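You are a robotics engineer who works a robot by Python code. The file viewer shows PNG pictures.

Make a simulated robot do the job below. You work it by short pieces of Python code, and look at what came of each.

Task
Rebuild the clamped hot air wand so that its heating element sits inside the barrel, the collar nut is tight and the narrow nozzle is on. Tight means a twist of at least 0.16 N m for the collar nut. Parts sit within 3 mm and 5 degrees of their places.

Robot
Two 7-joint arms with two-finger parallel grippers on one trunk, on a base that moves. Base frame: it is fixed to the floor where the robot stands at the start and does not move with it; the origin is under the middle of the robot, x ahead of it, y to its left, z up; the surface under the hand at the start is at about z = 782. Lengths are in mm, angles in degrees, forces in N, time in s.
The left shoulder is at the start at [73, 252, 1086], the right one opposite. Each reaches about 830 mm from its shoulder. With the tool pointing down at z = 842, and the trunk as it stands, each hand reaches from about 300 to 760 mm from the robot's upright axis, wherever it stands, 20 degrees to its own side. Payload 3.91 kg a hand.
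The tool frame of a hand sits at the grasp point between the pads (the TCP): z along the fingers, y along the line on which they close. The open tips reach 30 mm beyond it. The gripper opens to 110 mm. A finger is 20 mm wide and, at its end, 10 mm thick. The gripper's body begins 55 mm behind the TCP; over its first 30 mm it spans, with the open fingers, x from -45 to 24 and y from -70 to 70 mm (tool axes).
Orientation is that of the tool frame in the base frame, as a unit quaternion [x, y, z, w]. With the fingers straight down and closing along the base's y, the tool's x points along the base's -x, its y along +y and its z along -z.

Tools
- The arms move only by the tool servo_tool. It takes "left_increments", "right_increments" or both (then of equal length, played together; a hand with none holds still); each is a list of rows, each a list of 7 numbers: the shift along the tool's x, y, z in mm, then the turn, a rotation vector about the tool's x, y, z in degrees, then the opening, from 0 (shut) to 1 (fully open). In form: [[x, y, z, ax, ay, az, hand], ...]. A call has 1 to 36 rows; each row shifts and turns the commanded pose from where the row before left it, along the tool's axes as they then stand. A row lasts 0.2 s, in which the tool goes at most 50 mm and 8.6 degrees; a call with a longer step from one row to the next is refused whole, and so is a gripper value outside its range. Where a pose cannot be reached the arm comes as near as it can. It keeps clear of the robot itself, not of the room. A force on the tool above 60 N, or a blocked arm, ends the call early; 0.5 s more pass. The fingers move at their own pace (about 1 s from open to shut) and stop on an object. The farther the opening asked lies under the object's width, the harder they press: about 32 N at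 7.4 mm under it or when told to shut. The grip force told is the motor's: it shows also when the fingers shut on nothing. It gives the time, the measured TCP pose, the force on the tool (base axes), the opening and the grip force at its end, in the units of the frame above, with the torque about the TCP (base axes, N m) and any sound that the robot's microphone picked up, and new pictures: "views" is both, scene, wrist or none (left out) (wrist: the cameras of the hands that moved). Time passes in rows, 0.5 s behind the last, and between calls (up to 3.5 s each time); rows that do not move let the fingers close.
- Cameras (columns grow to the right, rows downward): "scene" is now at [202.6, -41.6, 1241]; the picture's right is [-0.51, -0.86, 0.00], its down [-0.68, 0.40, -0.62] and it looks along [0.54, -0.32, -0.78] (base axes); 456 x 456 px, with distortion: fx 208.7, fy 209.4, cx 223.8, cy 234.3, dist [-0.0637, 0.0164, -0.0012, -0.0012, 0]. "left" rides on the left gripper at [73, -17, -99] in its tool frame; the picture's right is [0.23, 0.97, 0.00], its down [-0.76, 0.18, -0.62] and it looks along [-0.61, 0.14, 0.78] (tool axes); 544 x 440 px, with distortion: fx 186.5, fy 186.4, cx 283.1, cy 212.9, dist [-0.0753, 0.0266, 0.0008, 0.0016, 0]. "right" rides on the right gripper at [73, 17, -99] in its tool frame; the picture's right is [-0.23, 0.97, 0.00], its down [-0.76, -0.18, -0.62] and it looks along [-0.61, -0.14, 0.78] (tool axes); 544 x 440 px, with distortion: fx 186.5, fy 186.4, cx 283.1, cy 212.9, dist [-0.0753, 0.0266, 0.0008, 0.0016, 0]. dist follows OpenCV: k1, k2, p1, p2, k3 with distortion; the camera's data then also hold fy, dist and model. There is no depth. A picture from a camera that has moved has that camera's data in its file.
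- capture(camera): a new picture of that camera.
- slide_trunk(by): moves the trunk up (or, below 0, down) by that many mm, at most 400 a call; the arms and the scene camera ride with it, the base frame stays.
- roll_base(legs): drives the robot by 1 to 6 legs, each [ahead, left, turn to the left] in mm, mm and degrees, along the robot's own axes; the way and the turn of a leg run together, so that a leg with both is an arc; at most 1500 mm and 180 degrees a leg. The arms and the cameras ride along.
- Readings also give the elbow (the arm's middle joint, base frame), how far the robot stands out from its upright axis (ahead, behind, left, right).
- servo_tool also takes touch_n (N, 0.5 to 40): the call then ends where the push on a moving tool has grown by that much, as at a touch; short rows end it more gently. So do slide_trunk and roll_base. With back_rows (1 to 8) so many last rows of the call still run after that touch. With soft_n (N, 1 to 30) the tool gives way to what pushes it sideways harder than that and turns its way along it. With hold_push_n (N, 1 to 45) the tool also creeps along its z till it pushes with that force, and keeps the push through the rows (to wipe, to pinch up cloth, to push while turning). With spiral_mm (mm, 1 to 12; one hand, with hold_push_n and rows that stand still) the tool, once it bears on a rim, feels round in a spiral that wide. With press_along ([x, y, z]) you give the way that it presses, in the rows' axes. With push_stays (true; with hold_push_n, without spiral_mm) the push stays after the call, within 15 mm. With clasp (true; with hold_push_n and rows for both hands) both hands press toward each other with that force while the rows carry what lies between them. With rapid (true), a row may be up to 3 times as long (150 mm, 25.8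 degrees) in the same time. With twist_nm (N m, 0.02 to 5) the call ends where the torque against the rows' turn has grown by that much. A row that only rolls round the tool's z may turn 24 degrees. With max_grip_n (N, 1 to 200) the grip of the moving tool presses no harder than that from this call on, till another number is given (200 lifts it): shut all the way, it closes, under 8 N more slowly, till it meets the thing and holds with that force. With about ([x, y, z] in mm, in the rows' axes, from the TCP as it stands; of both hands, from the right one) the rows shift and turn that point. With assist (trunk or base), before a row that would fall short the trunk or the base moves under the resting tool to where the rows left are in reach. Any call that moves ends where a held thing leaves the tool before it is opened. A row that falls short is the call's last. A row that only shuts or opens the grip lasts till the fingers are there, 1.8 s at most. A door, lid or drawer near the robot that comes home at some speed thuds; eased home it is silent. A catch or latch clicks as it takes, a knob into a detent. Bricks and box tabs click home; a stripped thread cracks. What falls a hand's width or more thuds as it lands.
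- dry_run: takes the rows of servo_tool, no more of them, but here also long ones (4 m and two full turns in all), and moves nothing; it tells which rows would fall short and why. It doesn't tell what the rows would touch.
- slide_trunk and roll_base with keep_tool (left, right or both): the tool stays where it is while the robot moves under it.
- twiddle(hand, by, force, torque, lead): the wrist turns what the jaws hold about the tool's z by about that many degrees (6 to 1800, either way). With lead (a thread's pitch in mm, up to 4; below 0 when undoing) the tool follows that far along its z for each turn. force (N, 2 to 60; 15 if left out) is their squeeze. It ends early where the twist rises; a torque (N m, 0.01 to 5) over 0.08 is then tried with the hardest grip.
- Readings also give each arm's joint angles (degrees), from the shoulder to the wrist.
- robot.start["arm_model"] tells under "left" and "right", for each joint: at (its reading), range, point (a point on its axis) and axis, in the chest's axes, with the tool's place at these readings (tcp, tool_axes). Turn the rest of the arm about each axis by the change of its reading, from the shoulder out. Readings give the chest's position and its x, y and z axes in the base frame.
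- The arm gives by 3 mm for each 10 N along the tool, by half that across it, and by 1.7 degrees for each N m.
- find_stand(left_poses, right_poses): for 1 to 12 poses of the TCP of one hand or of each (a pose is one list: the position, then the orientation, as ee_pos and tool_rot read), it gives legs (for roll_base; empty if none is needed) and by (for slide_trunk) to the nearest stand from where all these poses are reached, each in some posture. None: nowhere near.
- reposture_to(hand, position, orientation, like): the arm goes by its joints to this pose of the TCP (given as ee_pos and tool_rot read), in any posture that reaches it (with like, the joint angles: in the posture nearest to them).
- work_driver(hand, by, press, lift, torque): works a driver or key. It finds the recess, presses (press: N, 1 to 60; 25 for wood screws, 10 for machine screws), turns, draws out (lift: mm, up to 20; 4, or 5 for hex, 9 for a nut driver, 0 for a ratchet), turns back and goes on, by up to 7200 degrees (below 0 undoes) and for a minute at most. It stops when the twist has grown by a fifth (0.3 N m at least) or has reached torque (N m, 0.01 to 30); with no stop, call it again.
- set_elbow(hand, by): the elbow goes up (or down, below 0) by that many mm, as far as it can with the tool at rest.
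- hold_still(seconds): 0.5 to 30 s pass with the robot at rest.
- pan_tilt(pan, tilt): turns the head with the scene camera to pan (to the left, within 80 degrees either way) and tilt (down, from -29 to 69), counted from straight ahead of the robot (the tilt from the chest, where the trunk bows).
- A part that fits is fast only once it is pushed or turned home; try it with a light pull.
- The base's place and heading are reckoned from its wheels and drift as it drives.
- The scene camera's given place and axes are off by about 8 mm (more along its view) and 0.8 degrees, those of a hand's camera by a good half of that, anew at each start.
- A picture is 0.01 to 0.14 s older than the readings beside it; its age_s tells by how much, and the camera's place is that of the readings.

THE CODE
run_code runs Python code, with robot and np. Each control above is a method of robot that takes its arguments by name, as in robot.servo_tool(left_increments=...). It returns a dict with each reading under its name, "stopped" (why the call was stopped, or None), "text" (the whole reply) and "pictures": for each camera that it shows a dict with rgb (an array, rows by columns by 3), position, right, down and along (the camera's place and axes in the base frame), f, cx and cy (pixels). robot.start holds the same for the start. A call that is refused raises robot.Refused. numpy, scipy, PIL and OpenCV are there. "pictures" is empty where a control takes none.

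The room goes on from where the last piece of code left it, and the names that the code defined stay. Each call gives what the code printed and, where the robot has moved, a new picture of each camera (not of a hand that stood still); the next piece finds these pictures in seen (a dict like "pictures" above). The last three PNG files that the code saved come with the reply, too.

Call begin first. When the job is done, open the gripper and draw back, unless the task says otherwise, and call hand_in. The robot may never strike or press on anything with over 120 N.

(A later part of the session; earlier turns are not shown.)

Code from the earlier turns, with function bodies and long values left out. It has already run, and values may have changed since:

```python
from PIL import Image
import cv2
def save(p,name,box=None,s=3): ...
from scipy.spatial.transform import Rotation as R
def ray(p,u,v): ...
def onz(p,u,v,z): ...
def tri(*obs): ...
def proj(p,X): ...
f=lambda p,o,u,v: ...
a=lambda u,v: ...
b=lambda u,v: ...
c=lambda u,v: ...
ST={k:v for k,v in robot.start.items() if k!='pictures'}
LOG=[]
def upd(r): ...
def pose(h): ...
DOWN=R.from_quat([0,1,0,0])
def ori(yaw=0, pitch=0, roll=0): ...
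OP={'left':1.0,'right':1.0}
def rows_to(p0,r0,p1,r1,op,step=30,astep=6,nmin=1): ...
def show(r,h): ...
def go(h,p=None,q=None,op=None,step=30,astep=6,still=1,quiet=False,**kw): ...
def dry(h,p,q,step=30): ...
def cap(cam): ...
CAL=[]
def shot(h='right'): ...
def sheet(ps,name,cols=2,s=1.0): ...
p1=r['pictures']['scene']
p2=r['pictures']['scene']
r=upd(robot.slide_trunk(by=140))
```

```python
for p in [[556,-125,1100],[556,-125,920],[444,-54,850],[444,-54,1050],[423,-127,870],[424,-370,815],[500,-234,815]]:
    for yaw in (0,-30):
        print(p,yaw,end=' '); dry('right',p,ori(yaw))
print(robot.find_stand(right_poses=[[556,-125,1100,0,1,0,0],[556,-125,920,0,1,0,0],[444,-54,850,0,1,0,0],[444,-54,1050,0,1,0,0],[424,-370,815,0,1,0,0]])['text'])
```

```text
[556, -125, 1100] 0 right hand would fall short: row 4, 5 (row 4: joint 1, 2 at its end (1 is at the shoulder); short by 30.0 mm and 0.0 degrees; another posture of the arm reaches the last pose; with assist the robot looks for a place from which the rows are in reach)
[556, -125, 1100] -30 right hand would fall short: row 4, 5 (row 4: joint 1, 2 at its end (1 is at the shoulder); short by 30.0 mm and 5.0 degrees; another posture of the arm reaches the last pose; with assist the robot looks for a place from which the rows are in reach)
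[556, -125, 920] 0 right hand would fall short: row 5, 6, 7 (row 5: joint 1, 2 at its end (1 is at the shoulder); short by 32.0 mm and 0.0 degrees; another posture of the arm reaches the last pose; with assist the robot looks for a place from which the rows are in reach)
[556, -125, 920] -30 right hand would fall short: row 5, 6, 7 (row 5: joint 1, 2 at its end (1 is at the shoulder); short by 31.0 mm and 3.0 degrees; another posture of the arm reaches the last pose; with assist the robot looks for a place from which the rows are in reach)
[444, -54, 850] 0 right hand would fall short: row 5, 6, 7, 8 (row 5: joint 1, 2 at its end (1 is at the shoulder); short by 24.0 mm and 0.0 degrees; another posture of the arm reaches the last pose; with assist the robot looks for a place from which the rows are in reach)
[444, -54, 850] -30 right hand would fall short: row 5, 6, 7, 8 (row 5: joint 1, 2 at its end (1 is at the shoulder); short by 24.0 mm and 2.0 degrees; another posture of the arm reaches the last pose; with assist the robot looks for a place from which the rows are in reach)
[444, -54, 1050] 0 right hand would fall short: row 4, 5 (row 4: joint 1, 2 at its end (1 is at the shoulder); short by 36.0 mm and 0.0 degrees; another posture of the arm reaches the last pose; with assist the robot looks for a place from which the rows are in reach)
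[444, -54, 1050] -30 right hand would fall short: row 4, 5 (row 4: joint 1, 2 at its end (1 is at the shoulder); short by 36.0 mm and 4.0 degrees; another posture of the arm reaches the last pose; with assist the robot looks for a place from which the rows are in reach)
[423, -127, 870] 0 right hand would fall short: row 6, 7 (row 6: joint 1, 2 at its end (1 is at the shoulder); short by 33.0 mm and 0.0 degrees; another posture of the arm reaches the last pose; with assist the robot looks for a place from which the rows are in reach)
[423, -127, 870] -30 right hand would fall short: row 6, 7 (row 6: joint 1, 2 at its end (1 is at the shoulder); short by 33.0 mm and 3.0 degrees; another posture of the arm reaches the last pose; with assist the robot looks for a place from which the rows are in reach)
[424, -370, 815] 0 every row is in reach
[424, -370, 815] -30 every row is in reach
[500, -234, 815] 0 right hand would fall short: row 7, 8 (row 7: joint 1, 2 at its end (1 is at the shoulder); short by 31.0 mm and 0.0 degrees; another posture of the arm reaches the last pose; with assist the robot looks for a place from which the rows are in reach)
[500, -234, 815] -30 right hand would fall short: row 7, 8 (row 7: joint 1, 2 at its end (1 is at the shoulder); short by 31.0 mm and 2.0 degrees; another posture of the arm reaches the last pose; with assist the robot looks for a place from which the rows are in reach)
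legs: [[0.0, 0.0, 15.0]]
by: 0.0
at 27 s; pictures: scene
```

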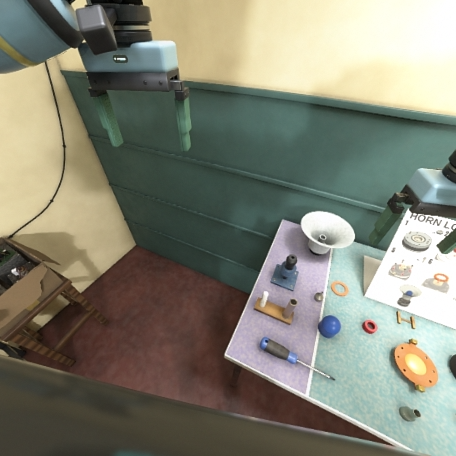

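```python
from scipy.optimize import least_squares
AM=robot.start['arm_model']
def fk(h,J,chest=None):
    m=AM[h];Rt=np.eye(3);t=np.zeros(3);pts=[]
    for i in range(7):
        a=np.array(m['axis'][i]);a=a/np.linalg.norm(a);p=np.array(m['point'][i])
        pts.append(Rt@p+t)
        Ri=R.from_rotvec(a*np.radians(J[i]-m['at'][i])).as_matrix()
        t=Rt@(p-Ri@p)+t;Rt=Rt@Ri
    P=Rt@np.array(m['tcp'])+t; M=Rt@np.array(m['tool_axes']).T
    cp,ca=chest if chest else (np.array(ST['chest position']),np.array(ST['chest axes']).T)
    return cp+ca@P,R.from_matrix(ca@M),[cp+ca@x for x in pts]
for h in('left','right'):
    p,q,_=fk(h,ST[h+'_joint angles']);print(p,q.as_quat(),pose(h)[0])
def iks(h,P,Q,n=25,chest=None,seed=0):
    rng=np.random.default_rng(seed);rg=np.array(AM[h]['range']);out=[]
    mid=rg.mean(1);half=(rg[:,1]-rg[:,0])/2
    def f(J,w):
        p,q,_=fk(h,J,chest)
        return np.r_[p-P,200*(q*Q.inv()).as_rotvec(),w*((J-mid)/half)**3]
    for k in range(n):
        s=least_squares(f,mid+half*rng.uniform(-.7,.7,7),bounds=(rg[:,0],rg[:,1]),args=(2,),max_nfev=60)
        if np.linalg.norm(s.fun[:6])<1.5:
            J=s.x
            if not any(np.abs(J-o[1]).max()<8 for o in out): out.append((np.min(half-np.abs(J-mid)),J,fk(h,J,chest)[2][3]))
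    return sorted(out,key=lambda x:-x[0])
for dy in (0,170):
  for p in [[556,-125,1080],[556,-125,920],[444,-54,850],[424,-370,815]]:
    print(dy,p)
    for m,J,e in iks('right',np.array(p)-[0,dy,0],ori(0),8)[:4]: print('    ',round(m),J.round(),e.round())
```

```text
[ 452.14809646  198.97601308 1288.37035119] [-4.41175370e-04  9.99998854e-01 -3.79413864e-04  1.39772300e-03] [ 451.4  199.7 1288.3]
[ 422.51299246 -260.44321629 1167.61278975] [-7.16601007e-04  9.99999223e-01 -8.04119368e-04  6.27045264e-04] [ 421.8 -260.1 1167.2]
0 [556, -125, 1080]
     29 [ 113.   21. -100.   74.  -80.   86. -128.] [ 342. -347. 1285.]
     27 [111.  22. -97.  74.  98. -88.  52.] [ 343. -348. 1276.]
0 [556, -125, 920]
     39 [  94.   20.  -99.   69.  -94.   76. -129.] [ 344. -337. 1184.]
     35 [ 91.  20. -92.  69.  81. -80.  50.] [ 340. -338. 1166.]
     7 [  62.    6.  -35.   69.   31. -108.   32.] [ 293. -270. 1038.]
0 [444, -54, 850]
     41 [  87.   18. -102.   88. -105.   73. -106.] [ 336. -326. 1139.]
     37 [ 81.  18. -95.  88.  70. -78.  72.] [ 326. -330. 1114.]
     0 [  33.  -21.  -12.   88.  164.  111. -167.] [ 157. -129.  956.]
0 [424, -370, 815]
     44 [ 64.  59. -77.  95.  68. -71.  38.] [ 180. -523. 1117.]
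     32 [  73.   60.  -90.   95. -109.   66. -140.] [ 193. -525. 1139.]
     6 [106. -17. 138.  95. -88. -43. -77.] [ 349. -173. 1230.]
170 [556, -125, 1080]
     26 [ 112.   42.  -99.   79.  -83.   89. -144.] [ 290. -452. 1274.]
     25 [111.  42. -97.  79.  96. -90.  36.] [ 291. -453. 1269.]
     0 [ 133.  -23.  136.   78. -126.  -67.  -37.] [ 309. -142. 1374.]
170 [556, -125, 920]
     35 [ 89.  40. -88.  74.  81. -80.  35.] [ 291. -443. 1169.]
     27 [  93.   40.  -96.   74.  -94.   76. -145.] [ 296. -442. 1186.]
     0 [  55.   -0.    8.   74.   -6. -115.   -8.] [ 268. -256. 1007.]
     0 [ 113.  -23.  132.   74. -112.  -57.  -41.] [ 339. -143. 1269.]
170 [444, -54, 850]
     44 [  84.   43.  -98.   98. -108.   71. -121.] [ 273. -458. 1147.]
     39 [ 77.  43. -89.  98.  69. -76.  58.] [ 262. -459. 1123.]
170 [424, -370, 815]
     20 [ 81.  -3. 102.  75. -71. -73. -77.] [ 332. -263. 1106.]
     0 [  69.   68.  -85.   75.  -96.   62. -172.] [ 154. -550. 1154.]
     0 [  29.   43.   -3.   75. -138.   93.  172.] [ 122. -477. 1009.]
at 27 s; pictures: none, as the robot has not moved
```

```python
for m,J,e in iks('right',np.array([420,-280,1170]),ori(0),12)[:5]: print('    ',round(m),J.round(),e.round())
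try:
    r=upd(robot.reposture_to(hand='right',position=[420,-280,1170],orientation=[0,1,0,0],like=[135,40,-115,105,-70,85,-130])); print(r['text'])
except robot.Refused as e: print('refused',e)
```

```text
18 [ 126.   56.  -98.  110.  -74.   97. -125.] [ 221. -512. 1317.]
     18 [126.  56. -97. 110. 106. -97.  55.] [ 221. -512. 1315.]
     17 [-30. 130.  52. 110. 117. -81.  49.] [ 198. -492. 1393.]
clock: 33.2
left_ee_pos: [449.8, 200.0, 1290.7]
left_tool_rot: [-0.001, 1.0, 0.001, 0.002]
left_contact_force: [-0.2, -0.4, 0.9]
left_wrist_torque: [0.02, 0.04, -0.02]
left_opening: 110.2
left_gripper_force: 0.0
left_joint angles: [123.5, 36.2, -74.9, 90.9, -72.2, 115.5, -119.1]
left_elbow: [292.4, 424.6, 1338.0]
right_ee_pos: [420.9, -279.6, 1170.7]
right_tool_rot: [0.001, 1.0, 0.001, -0.002]
right_contact_force: [0.1, -0.1, 0.4]
right_wrist_torque: [0.01, -0.02, 0.02]
right_opening: 109.9
right_gripper_force: 0.1
right_joint angles: [137.4, 54.4, -110.5, 110.2, -69.3, 90.7, -127.5]
right_elbow: [208.9, -504.2, 1346.8]
trunk travel left (down, up): [-490.0, 24.0]
robot x, y, heading: [1.6, 0.6, 0.2]
stands out: [500.0, 280.0, 500.0, 581.0]
chest position: [5.9, -0.1, 1239.7]
chest axes: [[0.9717, 0.0, -0.2361], [0.0, 1.0, 0.0], [0.2361, 0.0, 0.9717]]
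head pan, tilt: [9.9, 45.0]
at 33 s; pictures: scene, right
```

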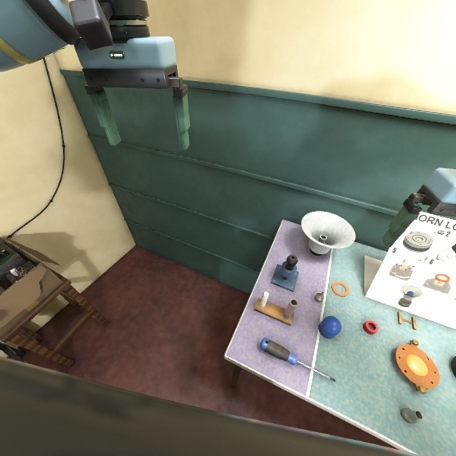

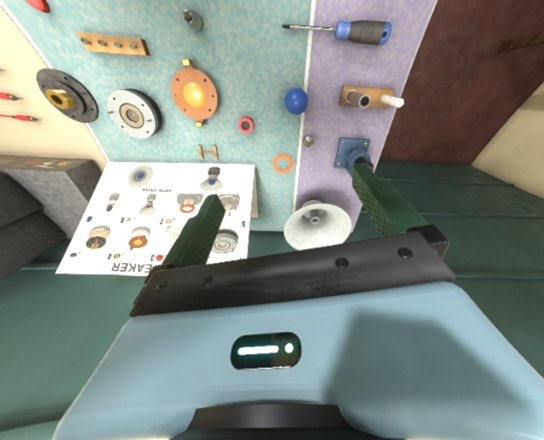

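```python
upd(robot.pan_tilt(pan=-12,tilt=50))
CAL2=[]
for pos,o in [([450,-150,1030],(0,0,0)),([540,-120,990],(0,0,0)),([550,-110,990],(-45,0,0)),([540,-110,990],(-90,0,0)),([480,-110,980],(-60,0,0)),([430,-90,960],(-15,0,0)),([400,-90,950],(0,-20,0)),([500,-170,980],(30,15,0)),([470,-240,950],(0,0,0)),([420,-340,930],(0,0,0))]:
    go('right',pos,ori(*o)); 
    p=shot(); CAL2.append(p); print('   ',pose('right')[0])
sheet([p['rgb'][:280] for p in CAL2],'a.png',2,1.5)
```

```text
right t 36.5 pos [ 449.9 -153.2 1028.7] rpy [ 0.   -0.11 -0.23] F [0.6, -1.0, 0.7] T [0.01, 0.0, 0.0] op 109.9 gf 0.2 J [119.6, 33.3, -114.4, 105.1, -80.2, 72.1, -112.5] STOP: None
    [ 450.  -152.9 1028.6]
right t 38.3 pos [ 537.4 -116.2  988.7] rpy [-0.12 -0.23  0.34] F [-0.6, 0.4, -0.6] T [-0.01, 0.02, 0.01] op 109.9 gf 0.1 J [111.3, 20.0, -113.5, 78.4, -77.8, 71.4, -125.5] STOP: None
    [ 537.7 -116.2  988.7]
right t 40.9 pos [ 553.3 -112.8  991.6] rpy [ -0.24   0.27 -45.18] F [-0.3, -0.2, 0.1] T [-0.02, -0.03, 0.03] op 109.9 gf 0.1 J [111.4, 16.7, -115.5, 72.6, -74.2, 71.2, -83.5] STOP: None
    [ 553.  -112.5  991.5]
right t 43.6 pos [ 537.5 -108.8  991.3] rpy [ -0.    -0.16 -89.84] F [-0.1, -0.5, 0.0] T [0.0, -0.01, 0.01] op 109.9 gf 0.1 J [114.7, 16.9, -119.6, 77.3, -72.2, 67.8, -36.3] STOP: None
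    [ 537.5 -108.9  991.6]
right t 45.5 pos [ 481.1 -108.7  979.4] rpy [  0.11  -0.2  -59.9 ] F [0.1, 0.5, 0.2] T [0.01, -0.02, 0.01] op 109.9 gf 0.0 J [116.2, 21.8, -120.3, 93.1, -78.2, 64.6, -54.6] STOP: None
    [ 481.3 -108.7  979.5]
right t 48.0 pos [430.8 -90.5 959.6] rpy [  0.     0.   -14.82] F [-0.8, 0.1, -0.5] T [-0.01, -0.01, 0.0] op 109.9 gf 0.0 J [114.5, 22.2, -119.5, 103.1, -84.6, 63.4, -88.2] STOP: None
    [430.9 -90.5 959.8]
right t 50.0 pos [398.6 -89.2 950. ] rpy [  0.24 -19.7   -0.04] F [0.3, 0.0, -0.2] T [0.0, 0.02, 0.02] op 109.9 gf 0.0 J [117.6, 20.5, -126.7, 121.2, -116.9, 60.5, -70.6] STOP: None
    [398.8 -89.3 950.2]
right t 52.6 pos [ 501.5 -167.7  980.8] rpy [-0.15 14.8  30.38] F [-0.3, -0.1, -1.1] T [0.04, -0.02, 0.0] op 109.9 gf 0.1 J [113.6, 20.8, -121.1, 78.0, -68.2, 80.0, -160.9] STOP: None
    [ 501.6 -167.9  980.6]
right t 54.9 pos [ 468.8 -241.8  950. ] rpy [-0.12  0.34 -0.57] F [0.1, 0.1, 0.5] T [0.02, -0.01, 0.01] op 109.9 gf 0.1 J [115.6, 40.7, -124.6, 100.4, -84.4, 62.9, -124.1] STOP: None
    [ 468.7 -241.9  949.9]
right t 56.7 pos [ 419.1 -339.1  930.4] rpy [ 0.23 -0.46  0.11] F [-0.2, 1.1, 0.3] T [0.0, -0.03, 0.01] op 109.9 gf 0.1 J [113.0, 59.6, -124.3, 108.8, -93.5, 63.7, -131.8] STOP: None
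    [ 418.9 -339.3  930.4]
at 57 s; pictures: scene, right
```

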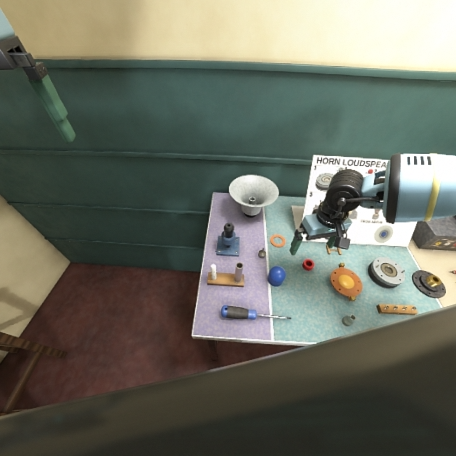

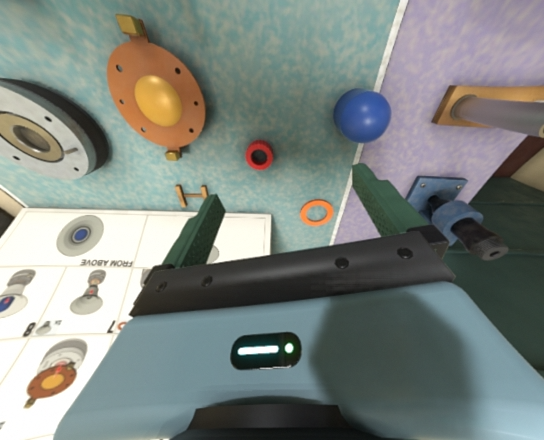

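```python
sheet([p['rgb'][:280] for p in CAL2[:6]],'s1.png',2,1.4)
sheet([p['rgb'][:280] for p in CAL2[6:]],'s2.png',2,1.4)
```

```text
at 57 s; pictures: s1.png, s2.png
```

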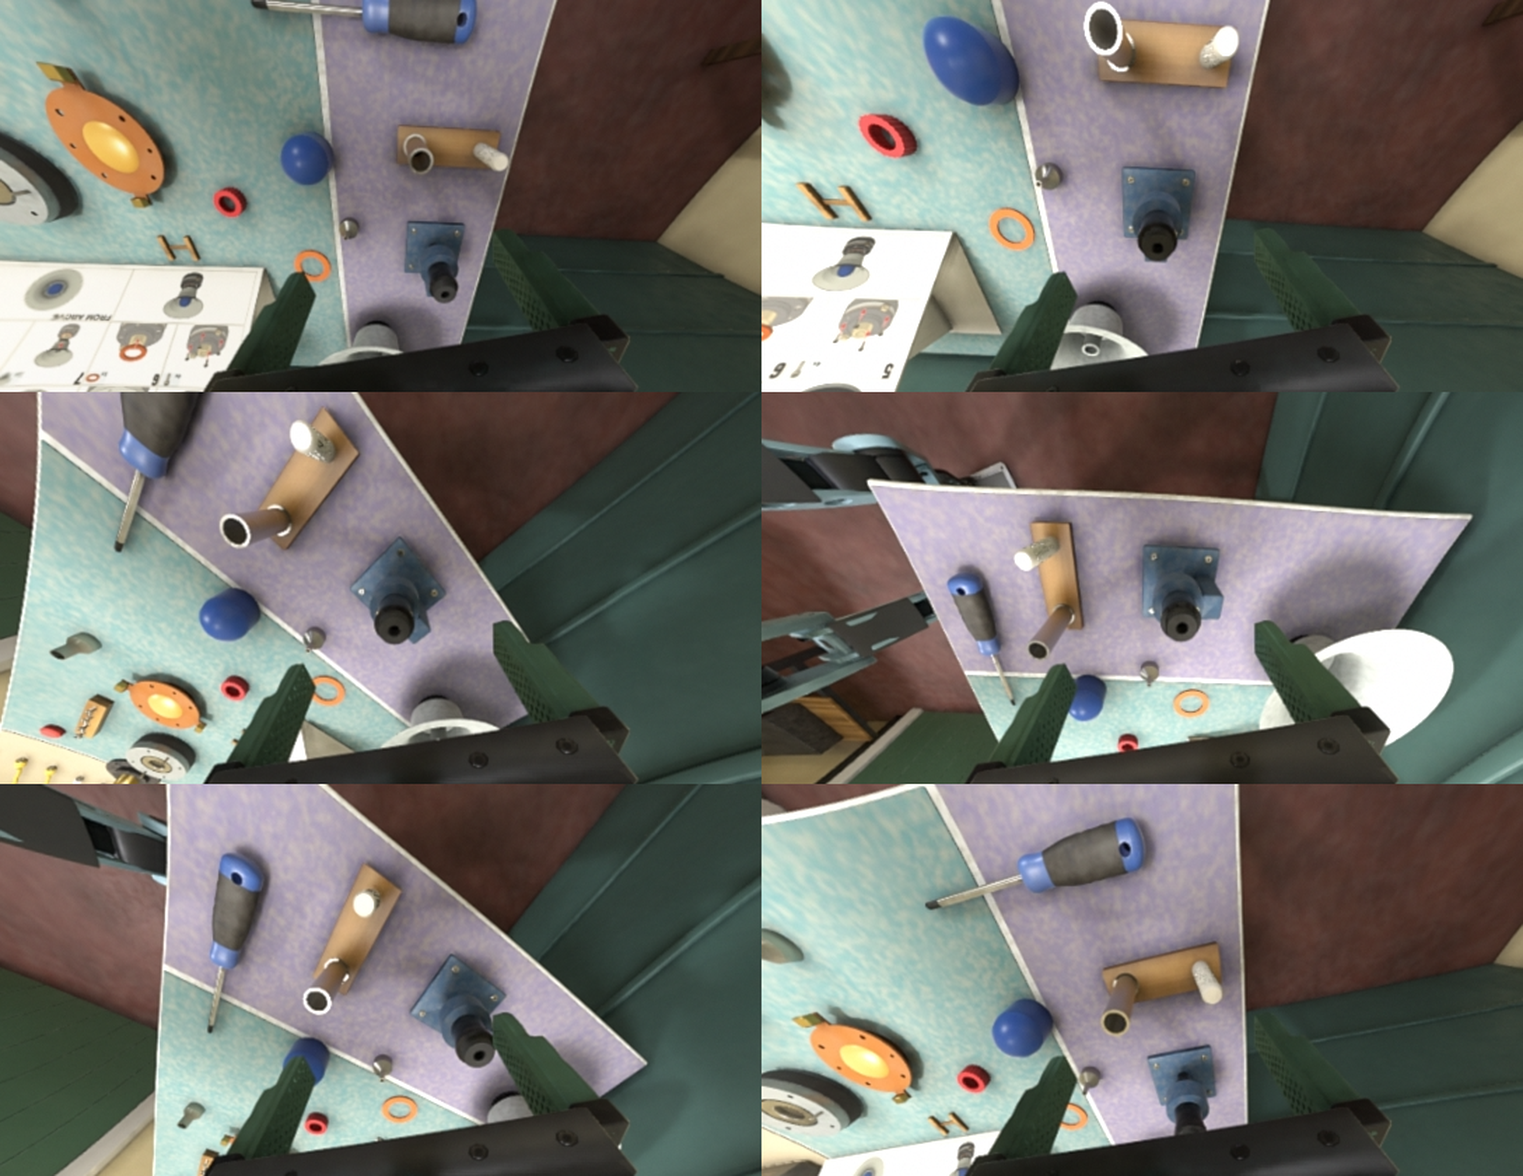

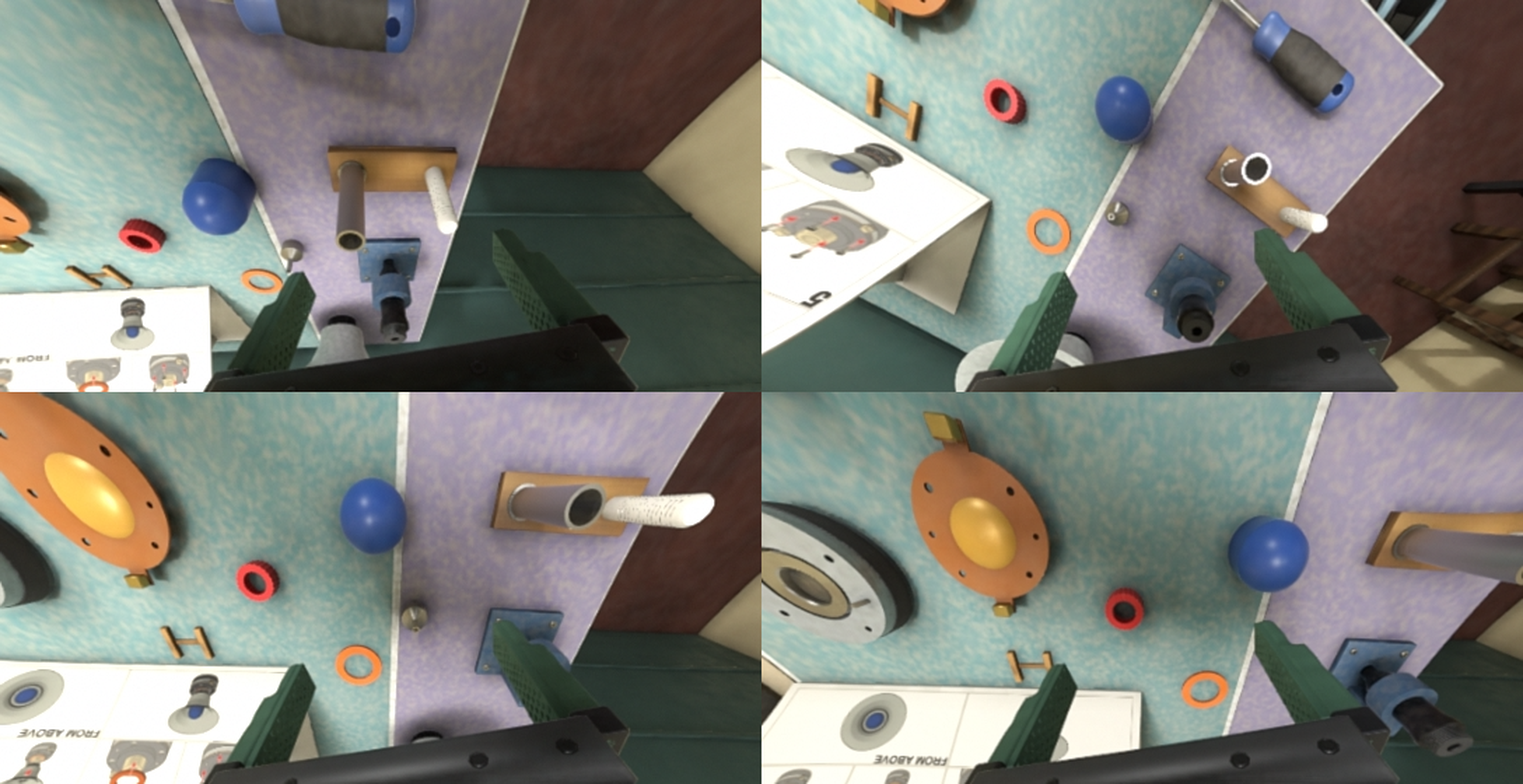

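```python
from scipy import ndimage as ndi
def nominal(ps):
    ts=[];Rs=[]
    for p in ps:
        P_,Q_=p['tcp']; ts.append(Q_.inv().apply(p['position']-P_))
        Rs.append(Q_.inv()*R.from_matrix(np.array([p['right'],p['down'],p['along']]).T))
    return np.array(ts),R.concatenate(Rs)
ts,Rs=nominal(CAL2); print(ts.round(2)); print(np.degrees((Rs*Rs.mean().inv()).as_rotvec()).round(2))
HE={'right':[ts.mean(0),Rs.mean()]}
def cam(p,dx=np.zeros(6),dp=np.zeros(6),base=None):
    # correct the reported camera pose by a mount error dx (camera axes) and pose error dp (base axes)
    M=R.from_matrix(np.array([p['right'],p['down'],p['along']]).T)
    pos=p['position']+M.apply(dx[:3])+dp[:3]
    M=(R.from_rotvec(np.radians(dp[3:]))*M*R.from_rotvec(np.radians(dx[3:]))).as_matrix()
    q=dict(p);q.update(position=pos,right=M[:,0],down=M[:,1],along=M[:,2]);return q
def projf(p,X):
    X=np.atleast_2d(X)-p['position'];z=X@p['along'];x=X@p['right']/z;y=X@p['down']/z
    k1,k2,p1,p2,k3=p['dist'];r2=x*x+y*y;g=1+k1*r2+k2*r2*r2
    return np.stack([p['f']*(x*g+2*p1*x*y+p2*(r2+2*x*x))+p['cx'],p['fy']*(y*g+p1*(r2+2*y*y)+2*p2*x*y)+p['cy']],1),z
def undist(p,uv):
    K=np.array([[p['f'],0,p['cx']],[0,p['fy'],p['cy']],[0,0,1]])
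    x=cv2.undistortPointsIter(np.array(uv,float).reshape(-1,1,2),K,np.array(p['dist']),None,None,(3,100,1e-9))[:,0]
    return np.c_[x,np.ones(len(x))]
def ortho(p,z,x0,x1,y0,y1,res=1.0,interp=cv2.INTER_CUBIC):
    xs=np.arange(x0,x1,res);ys=np.arange(y0,y1,res)
    X,Y=np.meshgrid(xs,ys,indexing='ij')
    uv,d=projf(p,np.c_[X.ravel(),Y.ravel(),np.full(X.size,z)])
    uv[d<20]=-100
    uv=uv.reshape(*X.shape,2).astype(np.float32)
    return cv2.remap(p['rgb'],uv[...,0],uv[...,1],interp),uv
def matmask(im):
    hsv=cv2.cvtColor(cv2.GaussianBlur(im,(0,0),1.5),cv2.COLOR_RGB2HSV)
    return (hsv[...,2]>85)&(hsv[...,2]<235)&(hsv[...,1]>15)&(hsv[...,1]<105)&(hsv[...,0]>60)&(hsv[...,0]<160)
def matches(ps,cs,z,srch=8):
    O=[]
    for p in cs:
        im,uv=ortho(p,z,200,760,-560,20)
        g=im[...,0].astype(np.float32)-0.5*im[...,2].astype(np.float32)*0
        g=cv2.GaussianBlur(g,(0,0),1.0)-cv2.GaussianBlur(g,(0,0),4)
        m=matmask(im)&(uv[...,0]>3)&(uv[...,0]<540)&(uv[...,1]>3)&(uv[...,1]<235)
        O.append((g,ndi.minimum_filter(m,29),uv))
    out=[];h=14
    for i in range(len(ps)):
        for j in range(i+1,len(ps)):
            ok=O[i][1]&O[j][1]
            for a_ in range(30,530,16):
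                for b_ in range(30,550,16):
                    if not ok[a_,b_]: continue
                    T=O[i][0][a_-h:a_+h+1,b_-h:b_+h+1];W=O[j][0][a_-h-srch:a_+h+1+srch,b_-h-srch:b_+h+1+srch]
                    c_=cv2.matchTemplate(W,T,cv2.TM_CCOEFF_NORMED);k=np.unravel_index(c_.argmax(),c_.shape)
                    if c_[k]<0.65 or min(k)==0 or max(k)==2*srch: continue
                    sub=lambda l,m,r:0.5*(l-r)/(l-2*m+r)
                    da=k[0]-srch+sub(*c_[k[0]-1:k[0]+2,k[1]]);db=k[1]-srch+sub(*c_[k[0],k[1]-1:k[1]+2])
                    u2=[ndi.map_coordinates(O[j][2][...,t],[[a_+da],[b_+db]],order=1)[0] for t in(0,1)]
                    out.append((i,j,*O[i][2][a_,b_],*u2))
    return np.array(out)
def solve(ps,M,sp=0.3,sr=0.08,x0=None):
    n=len(ps);I=M[:,0].astype(int);J=M[:,1].astype(int)
    A=undist(ps[0],M[:,2:4]);B=undist(ps[0],M[:,4:6])
    def f(x):
        cs=[cam(p,x[:6],x[7+6*k:13+6*k]) for k,p in enumerate(ps)]
        O=np.array([c['position'] for c in cs]);Ms=np.array([np.array([c['right'],c['down'],c['along']]).T for c in cs])
        def hit(I,A):
            d=np.einsum('nij,nj->ni',Ms[I],A);return (O[I]+d*((x[6]-O[I][:,2])/d[:,2])[:,None])[:,:2]
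        e=(hit(I,A)-hit(J,B)).ravel()/0.8
        e=np.sign(e)*np.sqrt(np.log1p((e/0.6)**2))*0.6
        return np.r_[e,x[:3]/5,x[3:6]/0.6,(x[6]-782)/5,(x[7:].reshape(n,6)/[sp,sp,sp,sr,sr,sr]).ravel()]
    s=least_squares(f,np.r_[np.zeros(6),782,np.zeros(6*n)] if x0 is None else x0,max_nfev=30)
    return s
ps=CAL2+CAL
M=matches(ps,ps,782,12);print(len(M))
s=solve(ps,M);print(s.x[:7].round(2),np.median(np.abs(s.fun[:2*len(M)])))
cs=[cam(p,s.x[:6],s.x[7+6*k:13+6*k]) for k,p in enumerate(ps)]
M=matches(ps,cs,s.x[6],4);print(len(M))
s=solve(ps,M,x0=s.x);print(s.x[:7].round(2),np.median(np.abs(s.fun[:2*len(M)])))
print(s.x[7:].reshape(-1,6).round(2))
```

```text
[[  73.47   17.11 -100.25]
 [  73.61   15.45  -99.23]
 [  74.59   16.83  -97.74]
 [  71.52   18.68  -97.55]
 [  71.96   17.35  -98.21]
 [  73.18   16.06  -97.76]
 [  72.84   15.63  -98.31]
 [  73.35   15.75  -98.97]
 [  73.56   16.27  -98.23]
 [  72.05   16.38  -97.02]]
[[ 0.02 -0.05 -0.1 ]
 [-0.08 -0.04  0.03]
 [ 0.17  0.05 -0.03]
 [ 0.08  0.04  0.04]
 [-0.09  0.1   0.01]
 [ 0.08 -0.05 -0.01]
 [ 0.01 -0.1  -0.12]
 [-0.14  0.1   0.14]
 [-0.02  0.09 -0.05]
 [-0.01 -0.14  0.08]]
5674
[-1.9000e-01 -9.9000e-01 -5.5400e+00  1.7000e-01  1.8000e-01  2.1000e-01
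  7.8175e+02] 0.09072018764438447
6096
[-1.7000e-01 -1.0600e+00 -5.4300e+00  1.8000e-01  1.8000e-01  2.0000e-01
  7.8163e+02] 0.07564837828572954
[[ 0.29 -0.16 -1.1   0.02  0.06 -0.02]
 [ 0.33 -0.2  -0.07  0.02  0.02 -0.01]
 [ 0.21  0.13  0.63  0.   -0.06  0.01]
 [ 0.07  0.16  0.04  0.05  0.02  0.02]
 [-0.07 -0.33 -0.75  0.   -0.   -0.  ]
 [-0.07 -0.27  0.14 -0.07 -0.01 -0.  ]
 [ 0.02  0.16 -0.1   0.01  0.03 -0.07]
 [-0.11 -0.26 -0.03 -0.1   0.   -0.02]
 [ 0.04  0.04  0.29  0.03 -0.1   0.04]
 [-0.03  0.35  0.16  0.04  0.01  0.02]
 [-0.42  0.28  0.79  0.06 -0.02  0.01]
 [-0.43  0.01  0.28  0.01  0.08  0.03]
 [-0.29  0.28  0.63  0.08 -0.05 -0.06]
 [ 0.19  0.35  0.14  0.1   0.01  0.04]
 [-0.01 -0.19 -0.03 -0.08  0.03  0.08]
 [ 0.05 -0.05 -0.64  0.   -0.04 -0.02]
 [ 0.37  0.07 -0.17 -0.04 -0.11 -0.01]
 [-0.14 -0.38 -0.2  -0.04  0.03  0.01]]
at 57 s; pictures: none, as the robot has not moved
```

```python
DX={'right':s.x[:6].copy()};ZT=s.x[6]
cs=[cam(p,s.x[:6],s.x[7+6*k:13+6*k]) for k,p in enumerate(ps)]
def tile(c,C,w=20,res=0.2,gain=1.0,circ=()):
    im,_=ortho(c,C[2],C[0]-w,C[0]+w,C[1]-w,C[1]+w,res)
    im=np.clip(im[::-1,::-1].astype(float)*gain,0,255).astype(np.uint8).copy()  # up=+x, left=+y
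    n=im.shape[0];m=(n-1-w/res)
    for k in range(-int(w//5),int(w//5)+1):
        t=int(round(m+k*5/res));cv2.line(im,(t,0),(t,5 if k else 12),(255,255,0),1);cv2.line(im,(0,t),(5 if k else 12,t),(255,255,0),1)
    cv2.drawMarker(im,(int(round(m)),int(round(m))),(255,0,255),cv2.MARKER_CROSS,8,1)
    for r_ in circ: cv2.circle(im,(int(m*16),int(m*16)),int(r_/res*16),(0,255,0),1,cv2.LINE_AA,4)
    return im
H=[556,-125,910];E=[444,-54,869];B=[423,-127,884]
idx=[0,1,2,3,4,5,6,7]
sheet([tile(cs[i],H,gain=2) for i in idx]+[tile(cs[i],E) for i in idx]+[tile(cs[i],B) for i in idx],'s1.png',8,1)
```

```text
at 57 s; pictures: s1.png
```

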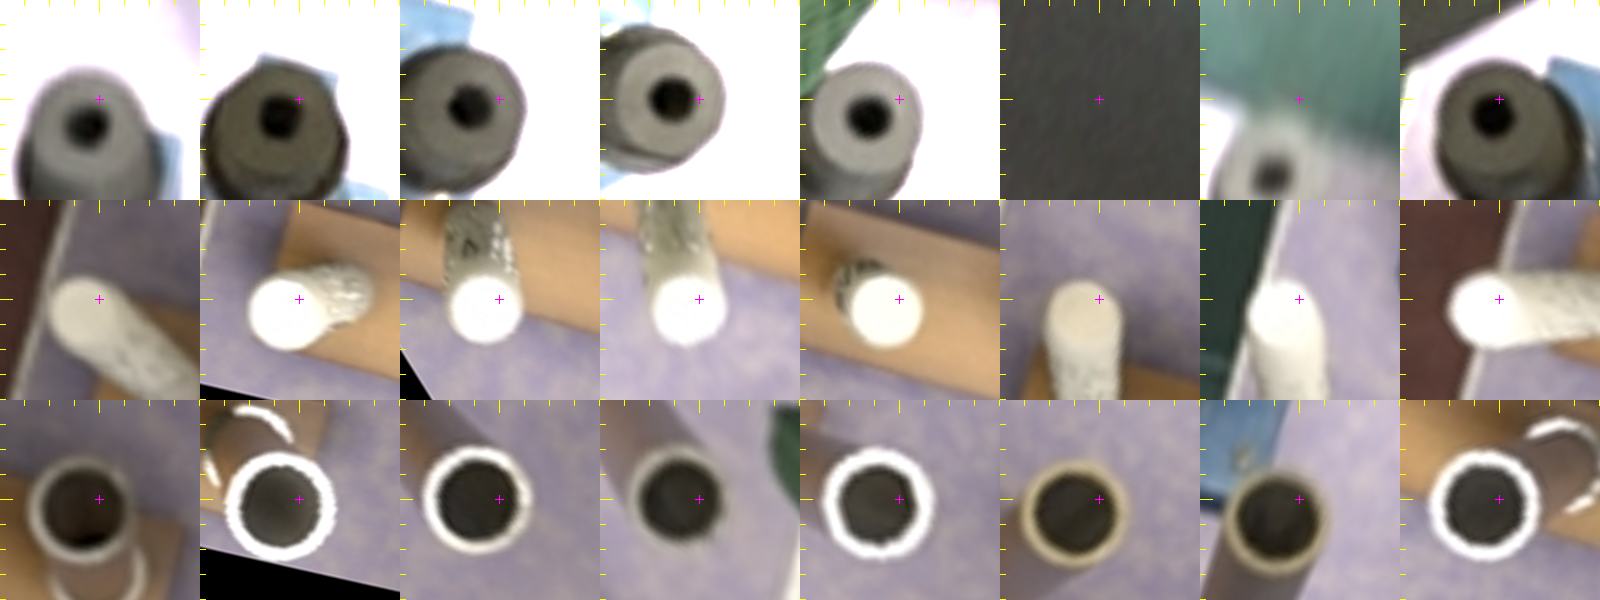

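```python
def tritile(C,obs,w=20,res=0.2):
    A=np.zeros((3,3));b=np.zeros(3);rs=[]
    for c,u,v in obs:
        n=int(2*w/res);m=n-1-w/res
        X=np.array([C[0]-((v%n)-m)*res,C[1]-((u%n)-m)*res,C[2]]);o=c['position'];d=(X-o)/np.linalg.norm(X-o)
        M_=np.eye(3)-np.outer(d,d);A+=M_;b+=M_@o;rs.append((o,M_))
    X=np.linalg.solve(A,b);return X.round(2),[round(float(np.linalg.norm(M_@(X-o))),2) for o,M_ in rs]
H,e=tritile(H,[(cs[0],87,126),(cs[1],280,117),(cs[2],470,106),(cs[3],671,99),(cs[4],868,117),(cs[6],1272,177),(cs[7],1493,116)]);print(H,e)
E,e=tritile(E,[(cs[1],285,314),(cs[2],486,309),(cs[3],689,309),(cs[4],886,311),(cs[5],1083,315),(cs[7],1485,312)]);print(E,e)
B,e=tritile(B,[(cs[0],82,510),(cs[1],280,506),(cs[2],477,499),(cs[3],680,500),(cs[4],879,504),(cs[5],1075,514),(cs[6],1277,521),(cs[7],1484,505)]);print(B,e)
N=[424,-368,800];Z=[500,-232,810]
i2=[0,1,3,6,7,8,9,15]
sheet([tile(cs[i],H,gain=2,circ=(4,11)) for i in idx]+[tile(cs[i],E,circ=(7,)) for i in idx]+[tile(cs[i],B,circ=(8,10.5)) for i in idx]+[tile(cs[i],N,25,.25) for i in i2]+[tile(cs[i],Z,25,.25,gain=1.3) for i in [0,1,2,3,4,6,7,8]],'s1.png',8,1)
```

```text
[ 556.04 -122.18  903.28] [0.05, 0.26, 0.28, 0.38, 0.05, 0.39, 0.33]
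[441.4  -51.29 868.36] [0.5, 0.41, 0.81, 0.22, 0.59, 0.39]
[ 421.33 -123.66  881.32] [0.19, 0.28, 0.5, 0.65, 0.54, 0.55, 0.18, 0.35]
at 57 s; pictures: s1.png
```

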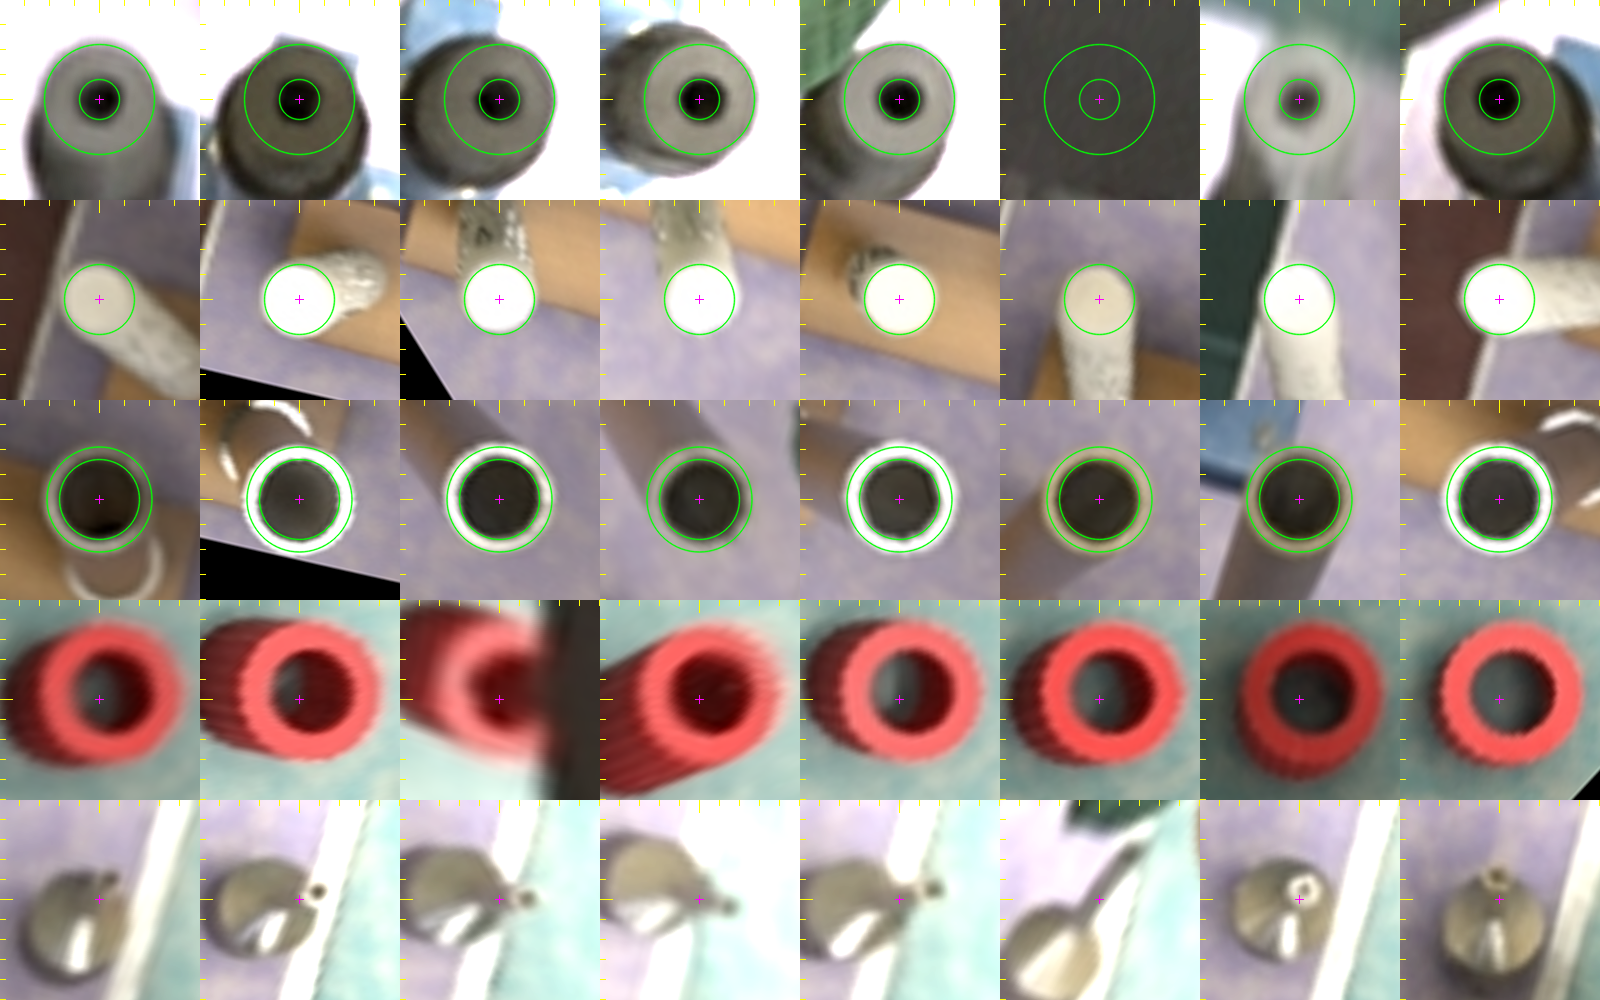

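```python
N,e=tritile(N,[(cs[0],110,692),(cs[1],313,691),(cs[6],711,692),(cs[7],912,690),(cs[8],1112,691),(cs[9],1312,692),(cs[15],1512,691)],25,.25);print(N,e)
Z,e=tritile(Z,[(cs[0],110,880),(cs[1],318,891),(cs[2],527,899),(cs[3],729,907),(cs[4],934,889),(cs[7],1303,889),(cs[8],1496,876)],25,.25);print(Z,e)
def side(c,C,z0,z1,w=25,res=0.2,gain=1.0,rings=(),gam=1.0):
    d=np.array(C[:2])-c['position'][:2];d/=np.linalg.norm(d);t=np.array([d[1],-d[0]])
    us=np.arange(-w,w,res);zs=np.arange(z1,z0,-res);U,Zz=np.meshgrid(us,zs)
    X=np.c_[C[0]+U.ravel()*t[0],C[1]+U.ravel()*t[1],Zz.ravel()]
    uv,dd=projf(c,X);uv[dd<10]=-100;uv=uv.reshape(*U.shape,2).astype(np.float32)
    im=np.clip(255*(cv2.remap(c['rgb'],uv[...,0],uv[...,1],cv2.INTER_CUBIC)/255.)**gam*gain,0,255).astype(np.uint8).copy()
    for z in range(int(np.ceil(z0/5)*5),int(z1)+1,5):
        y=int(round((z1-z)/res));cv2.line(im,(0,y),(10 if z%10==0 else 5,y),(255,255,0),1)
        if z%10==0: cv2.putText(im,str(z),(12,y+4),0,0.35,(255,255,0),1,cv2.LINE_AA)
    for k in range(-int(w//5),int(w//5)+1):
        x=int(round((w+5*k)/res));cv2.line(im,(x,0),(x,6 if k else 14),(255,255,0),1)
    n3=np.r_[d,0];t3=np.r_[t,0]
    for rg in rings:
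        r_,z=rg[:2];c0=rg[2] if len(rg)>2 else C
        a_=np.linspace(0,2*np.pi,40);Xr=np.c_[c0[0]+r_*np.cos(a_),c0[1]+r_*np.sin(a_),np.full(40,z)]
        D=Xr-c['position'];k=((np.r_[C[:2],0]-c['position'])@n3)/(D@n3);Y=c['position']+D*k[:,None]
        for y_ in Y:
            cv2.circle(im,(int(round((((y_-np.r_[C[:2],0])@t3)+w)/res)),int(round((z1-y_[2])/res))),0,(0,255,0),-1)
    return im
sheet([side(cs[6],H,770,920,35,.2,gam=.6),side(cs[9],H,770,920,35,.2,gam=.6),side(cs[6],E,770,920),side(cs[8],E,770,920),side(cs[6],B,770,920)],'s1.png',5,1)
sheet([side(cs[6],Z,765,835),side(cs[3],Z,765,835),side(cs[6],N,765,835),side(cs[2],N,765,835),side(cs[1],N,765,835)],'s2.png',5,1.2)
```

```text
[ 425.99 -371.38  799.68] [0.37, 0.3, 0.07, 0.24, 0.07, 0.13, 0.07]
[ 500.31 -231.01  821.82] [0.41, 0.08, 0.17, 0.17, 0.6, 0.24, 0.16]
at 57 s; pictures: s1.png, s2.png
```

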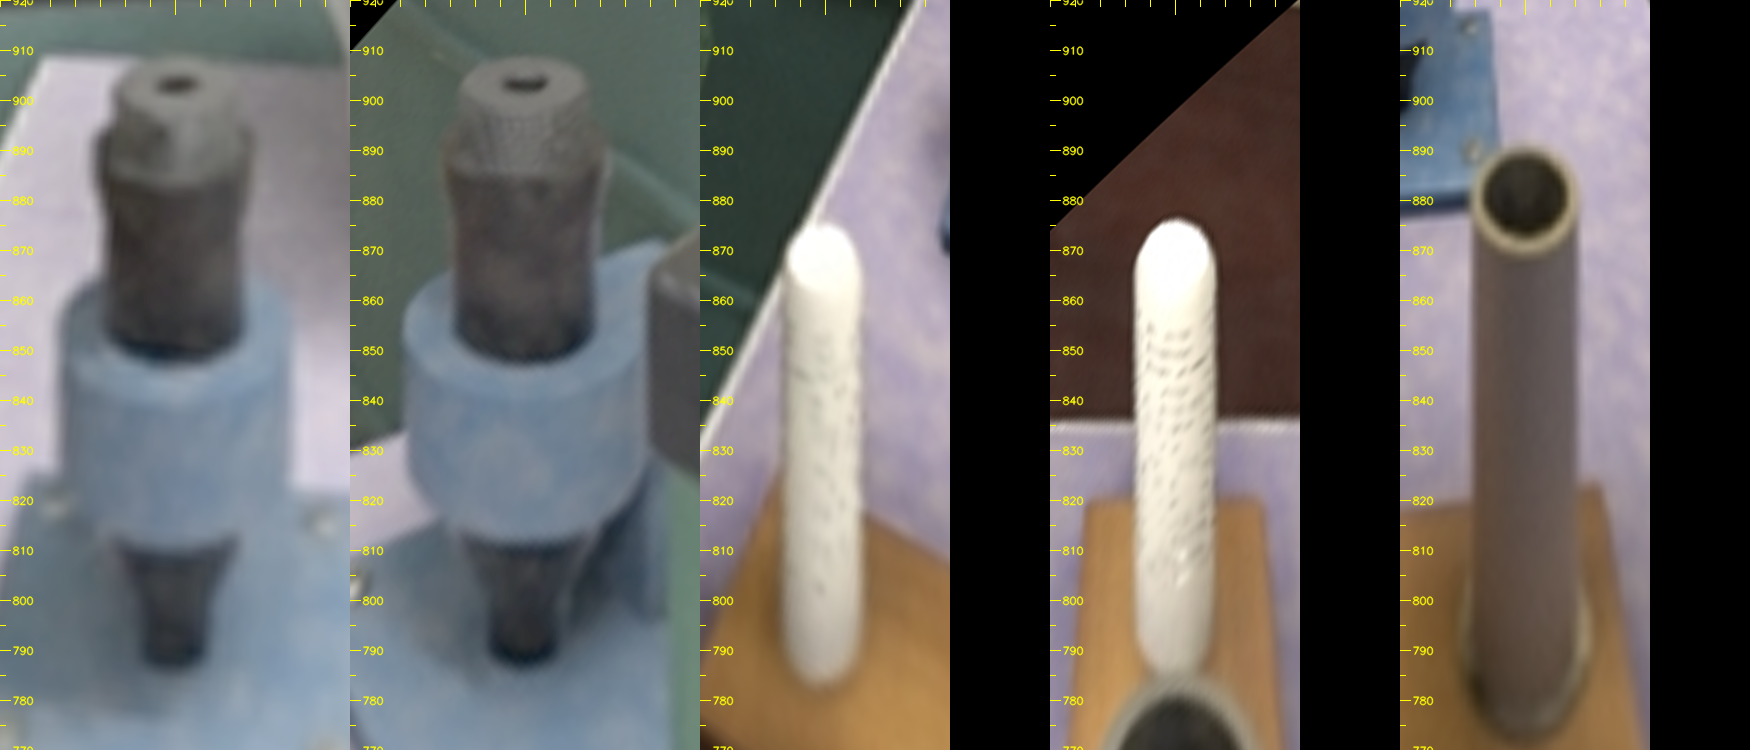

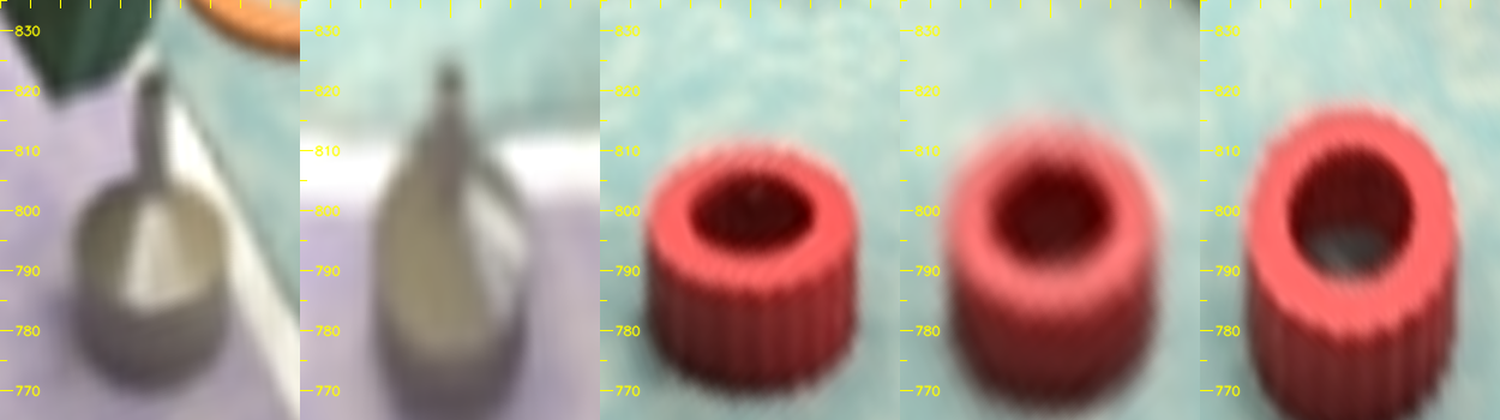

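```python
C=[431,-88,792]
sheet([tile(cs[i],C,65,.25) for i in (1,3,5,6,8,7)],'s1.png',3,1)
sheet([side(cs[i],B,770,900,20,.15,rings=[(12.5,794),(10.5,881.3)]) for i in (6,8,9,2,3)],'s2.png',5,1)
```

```text
at 57 s; pictures: s1.png, s2.png
```

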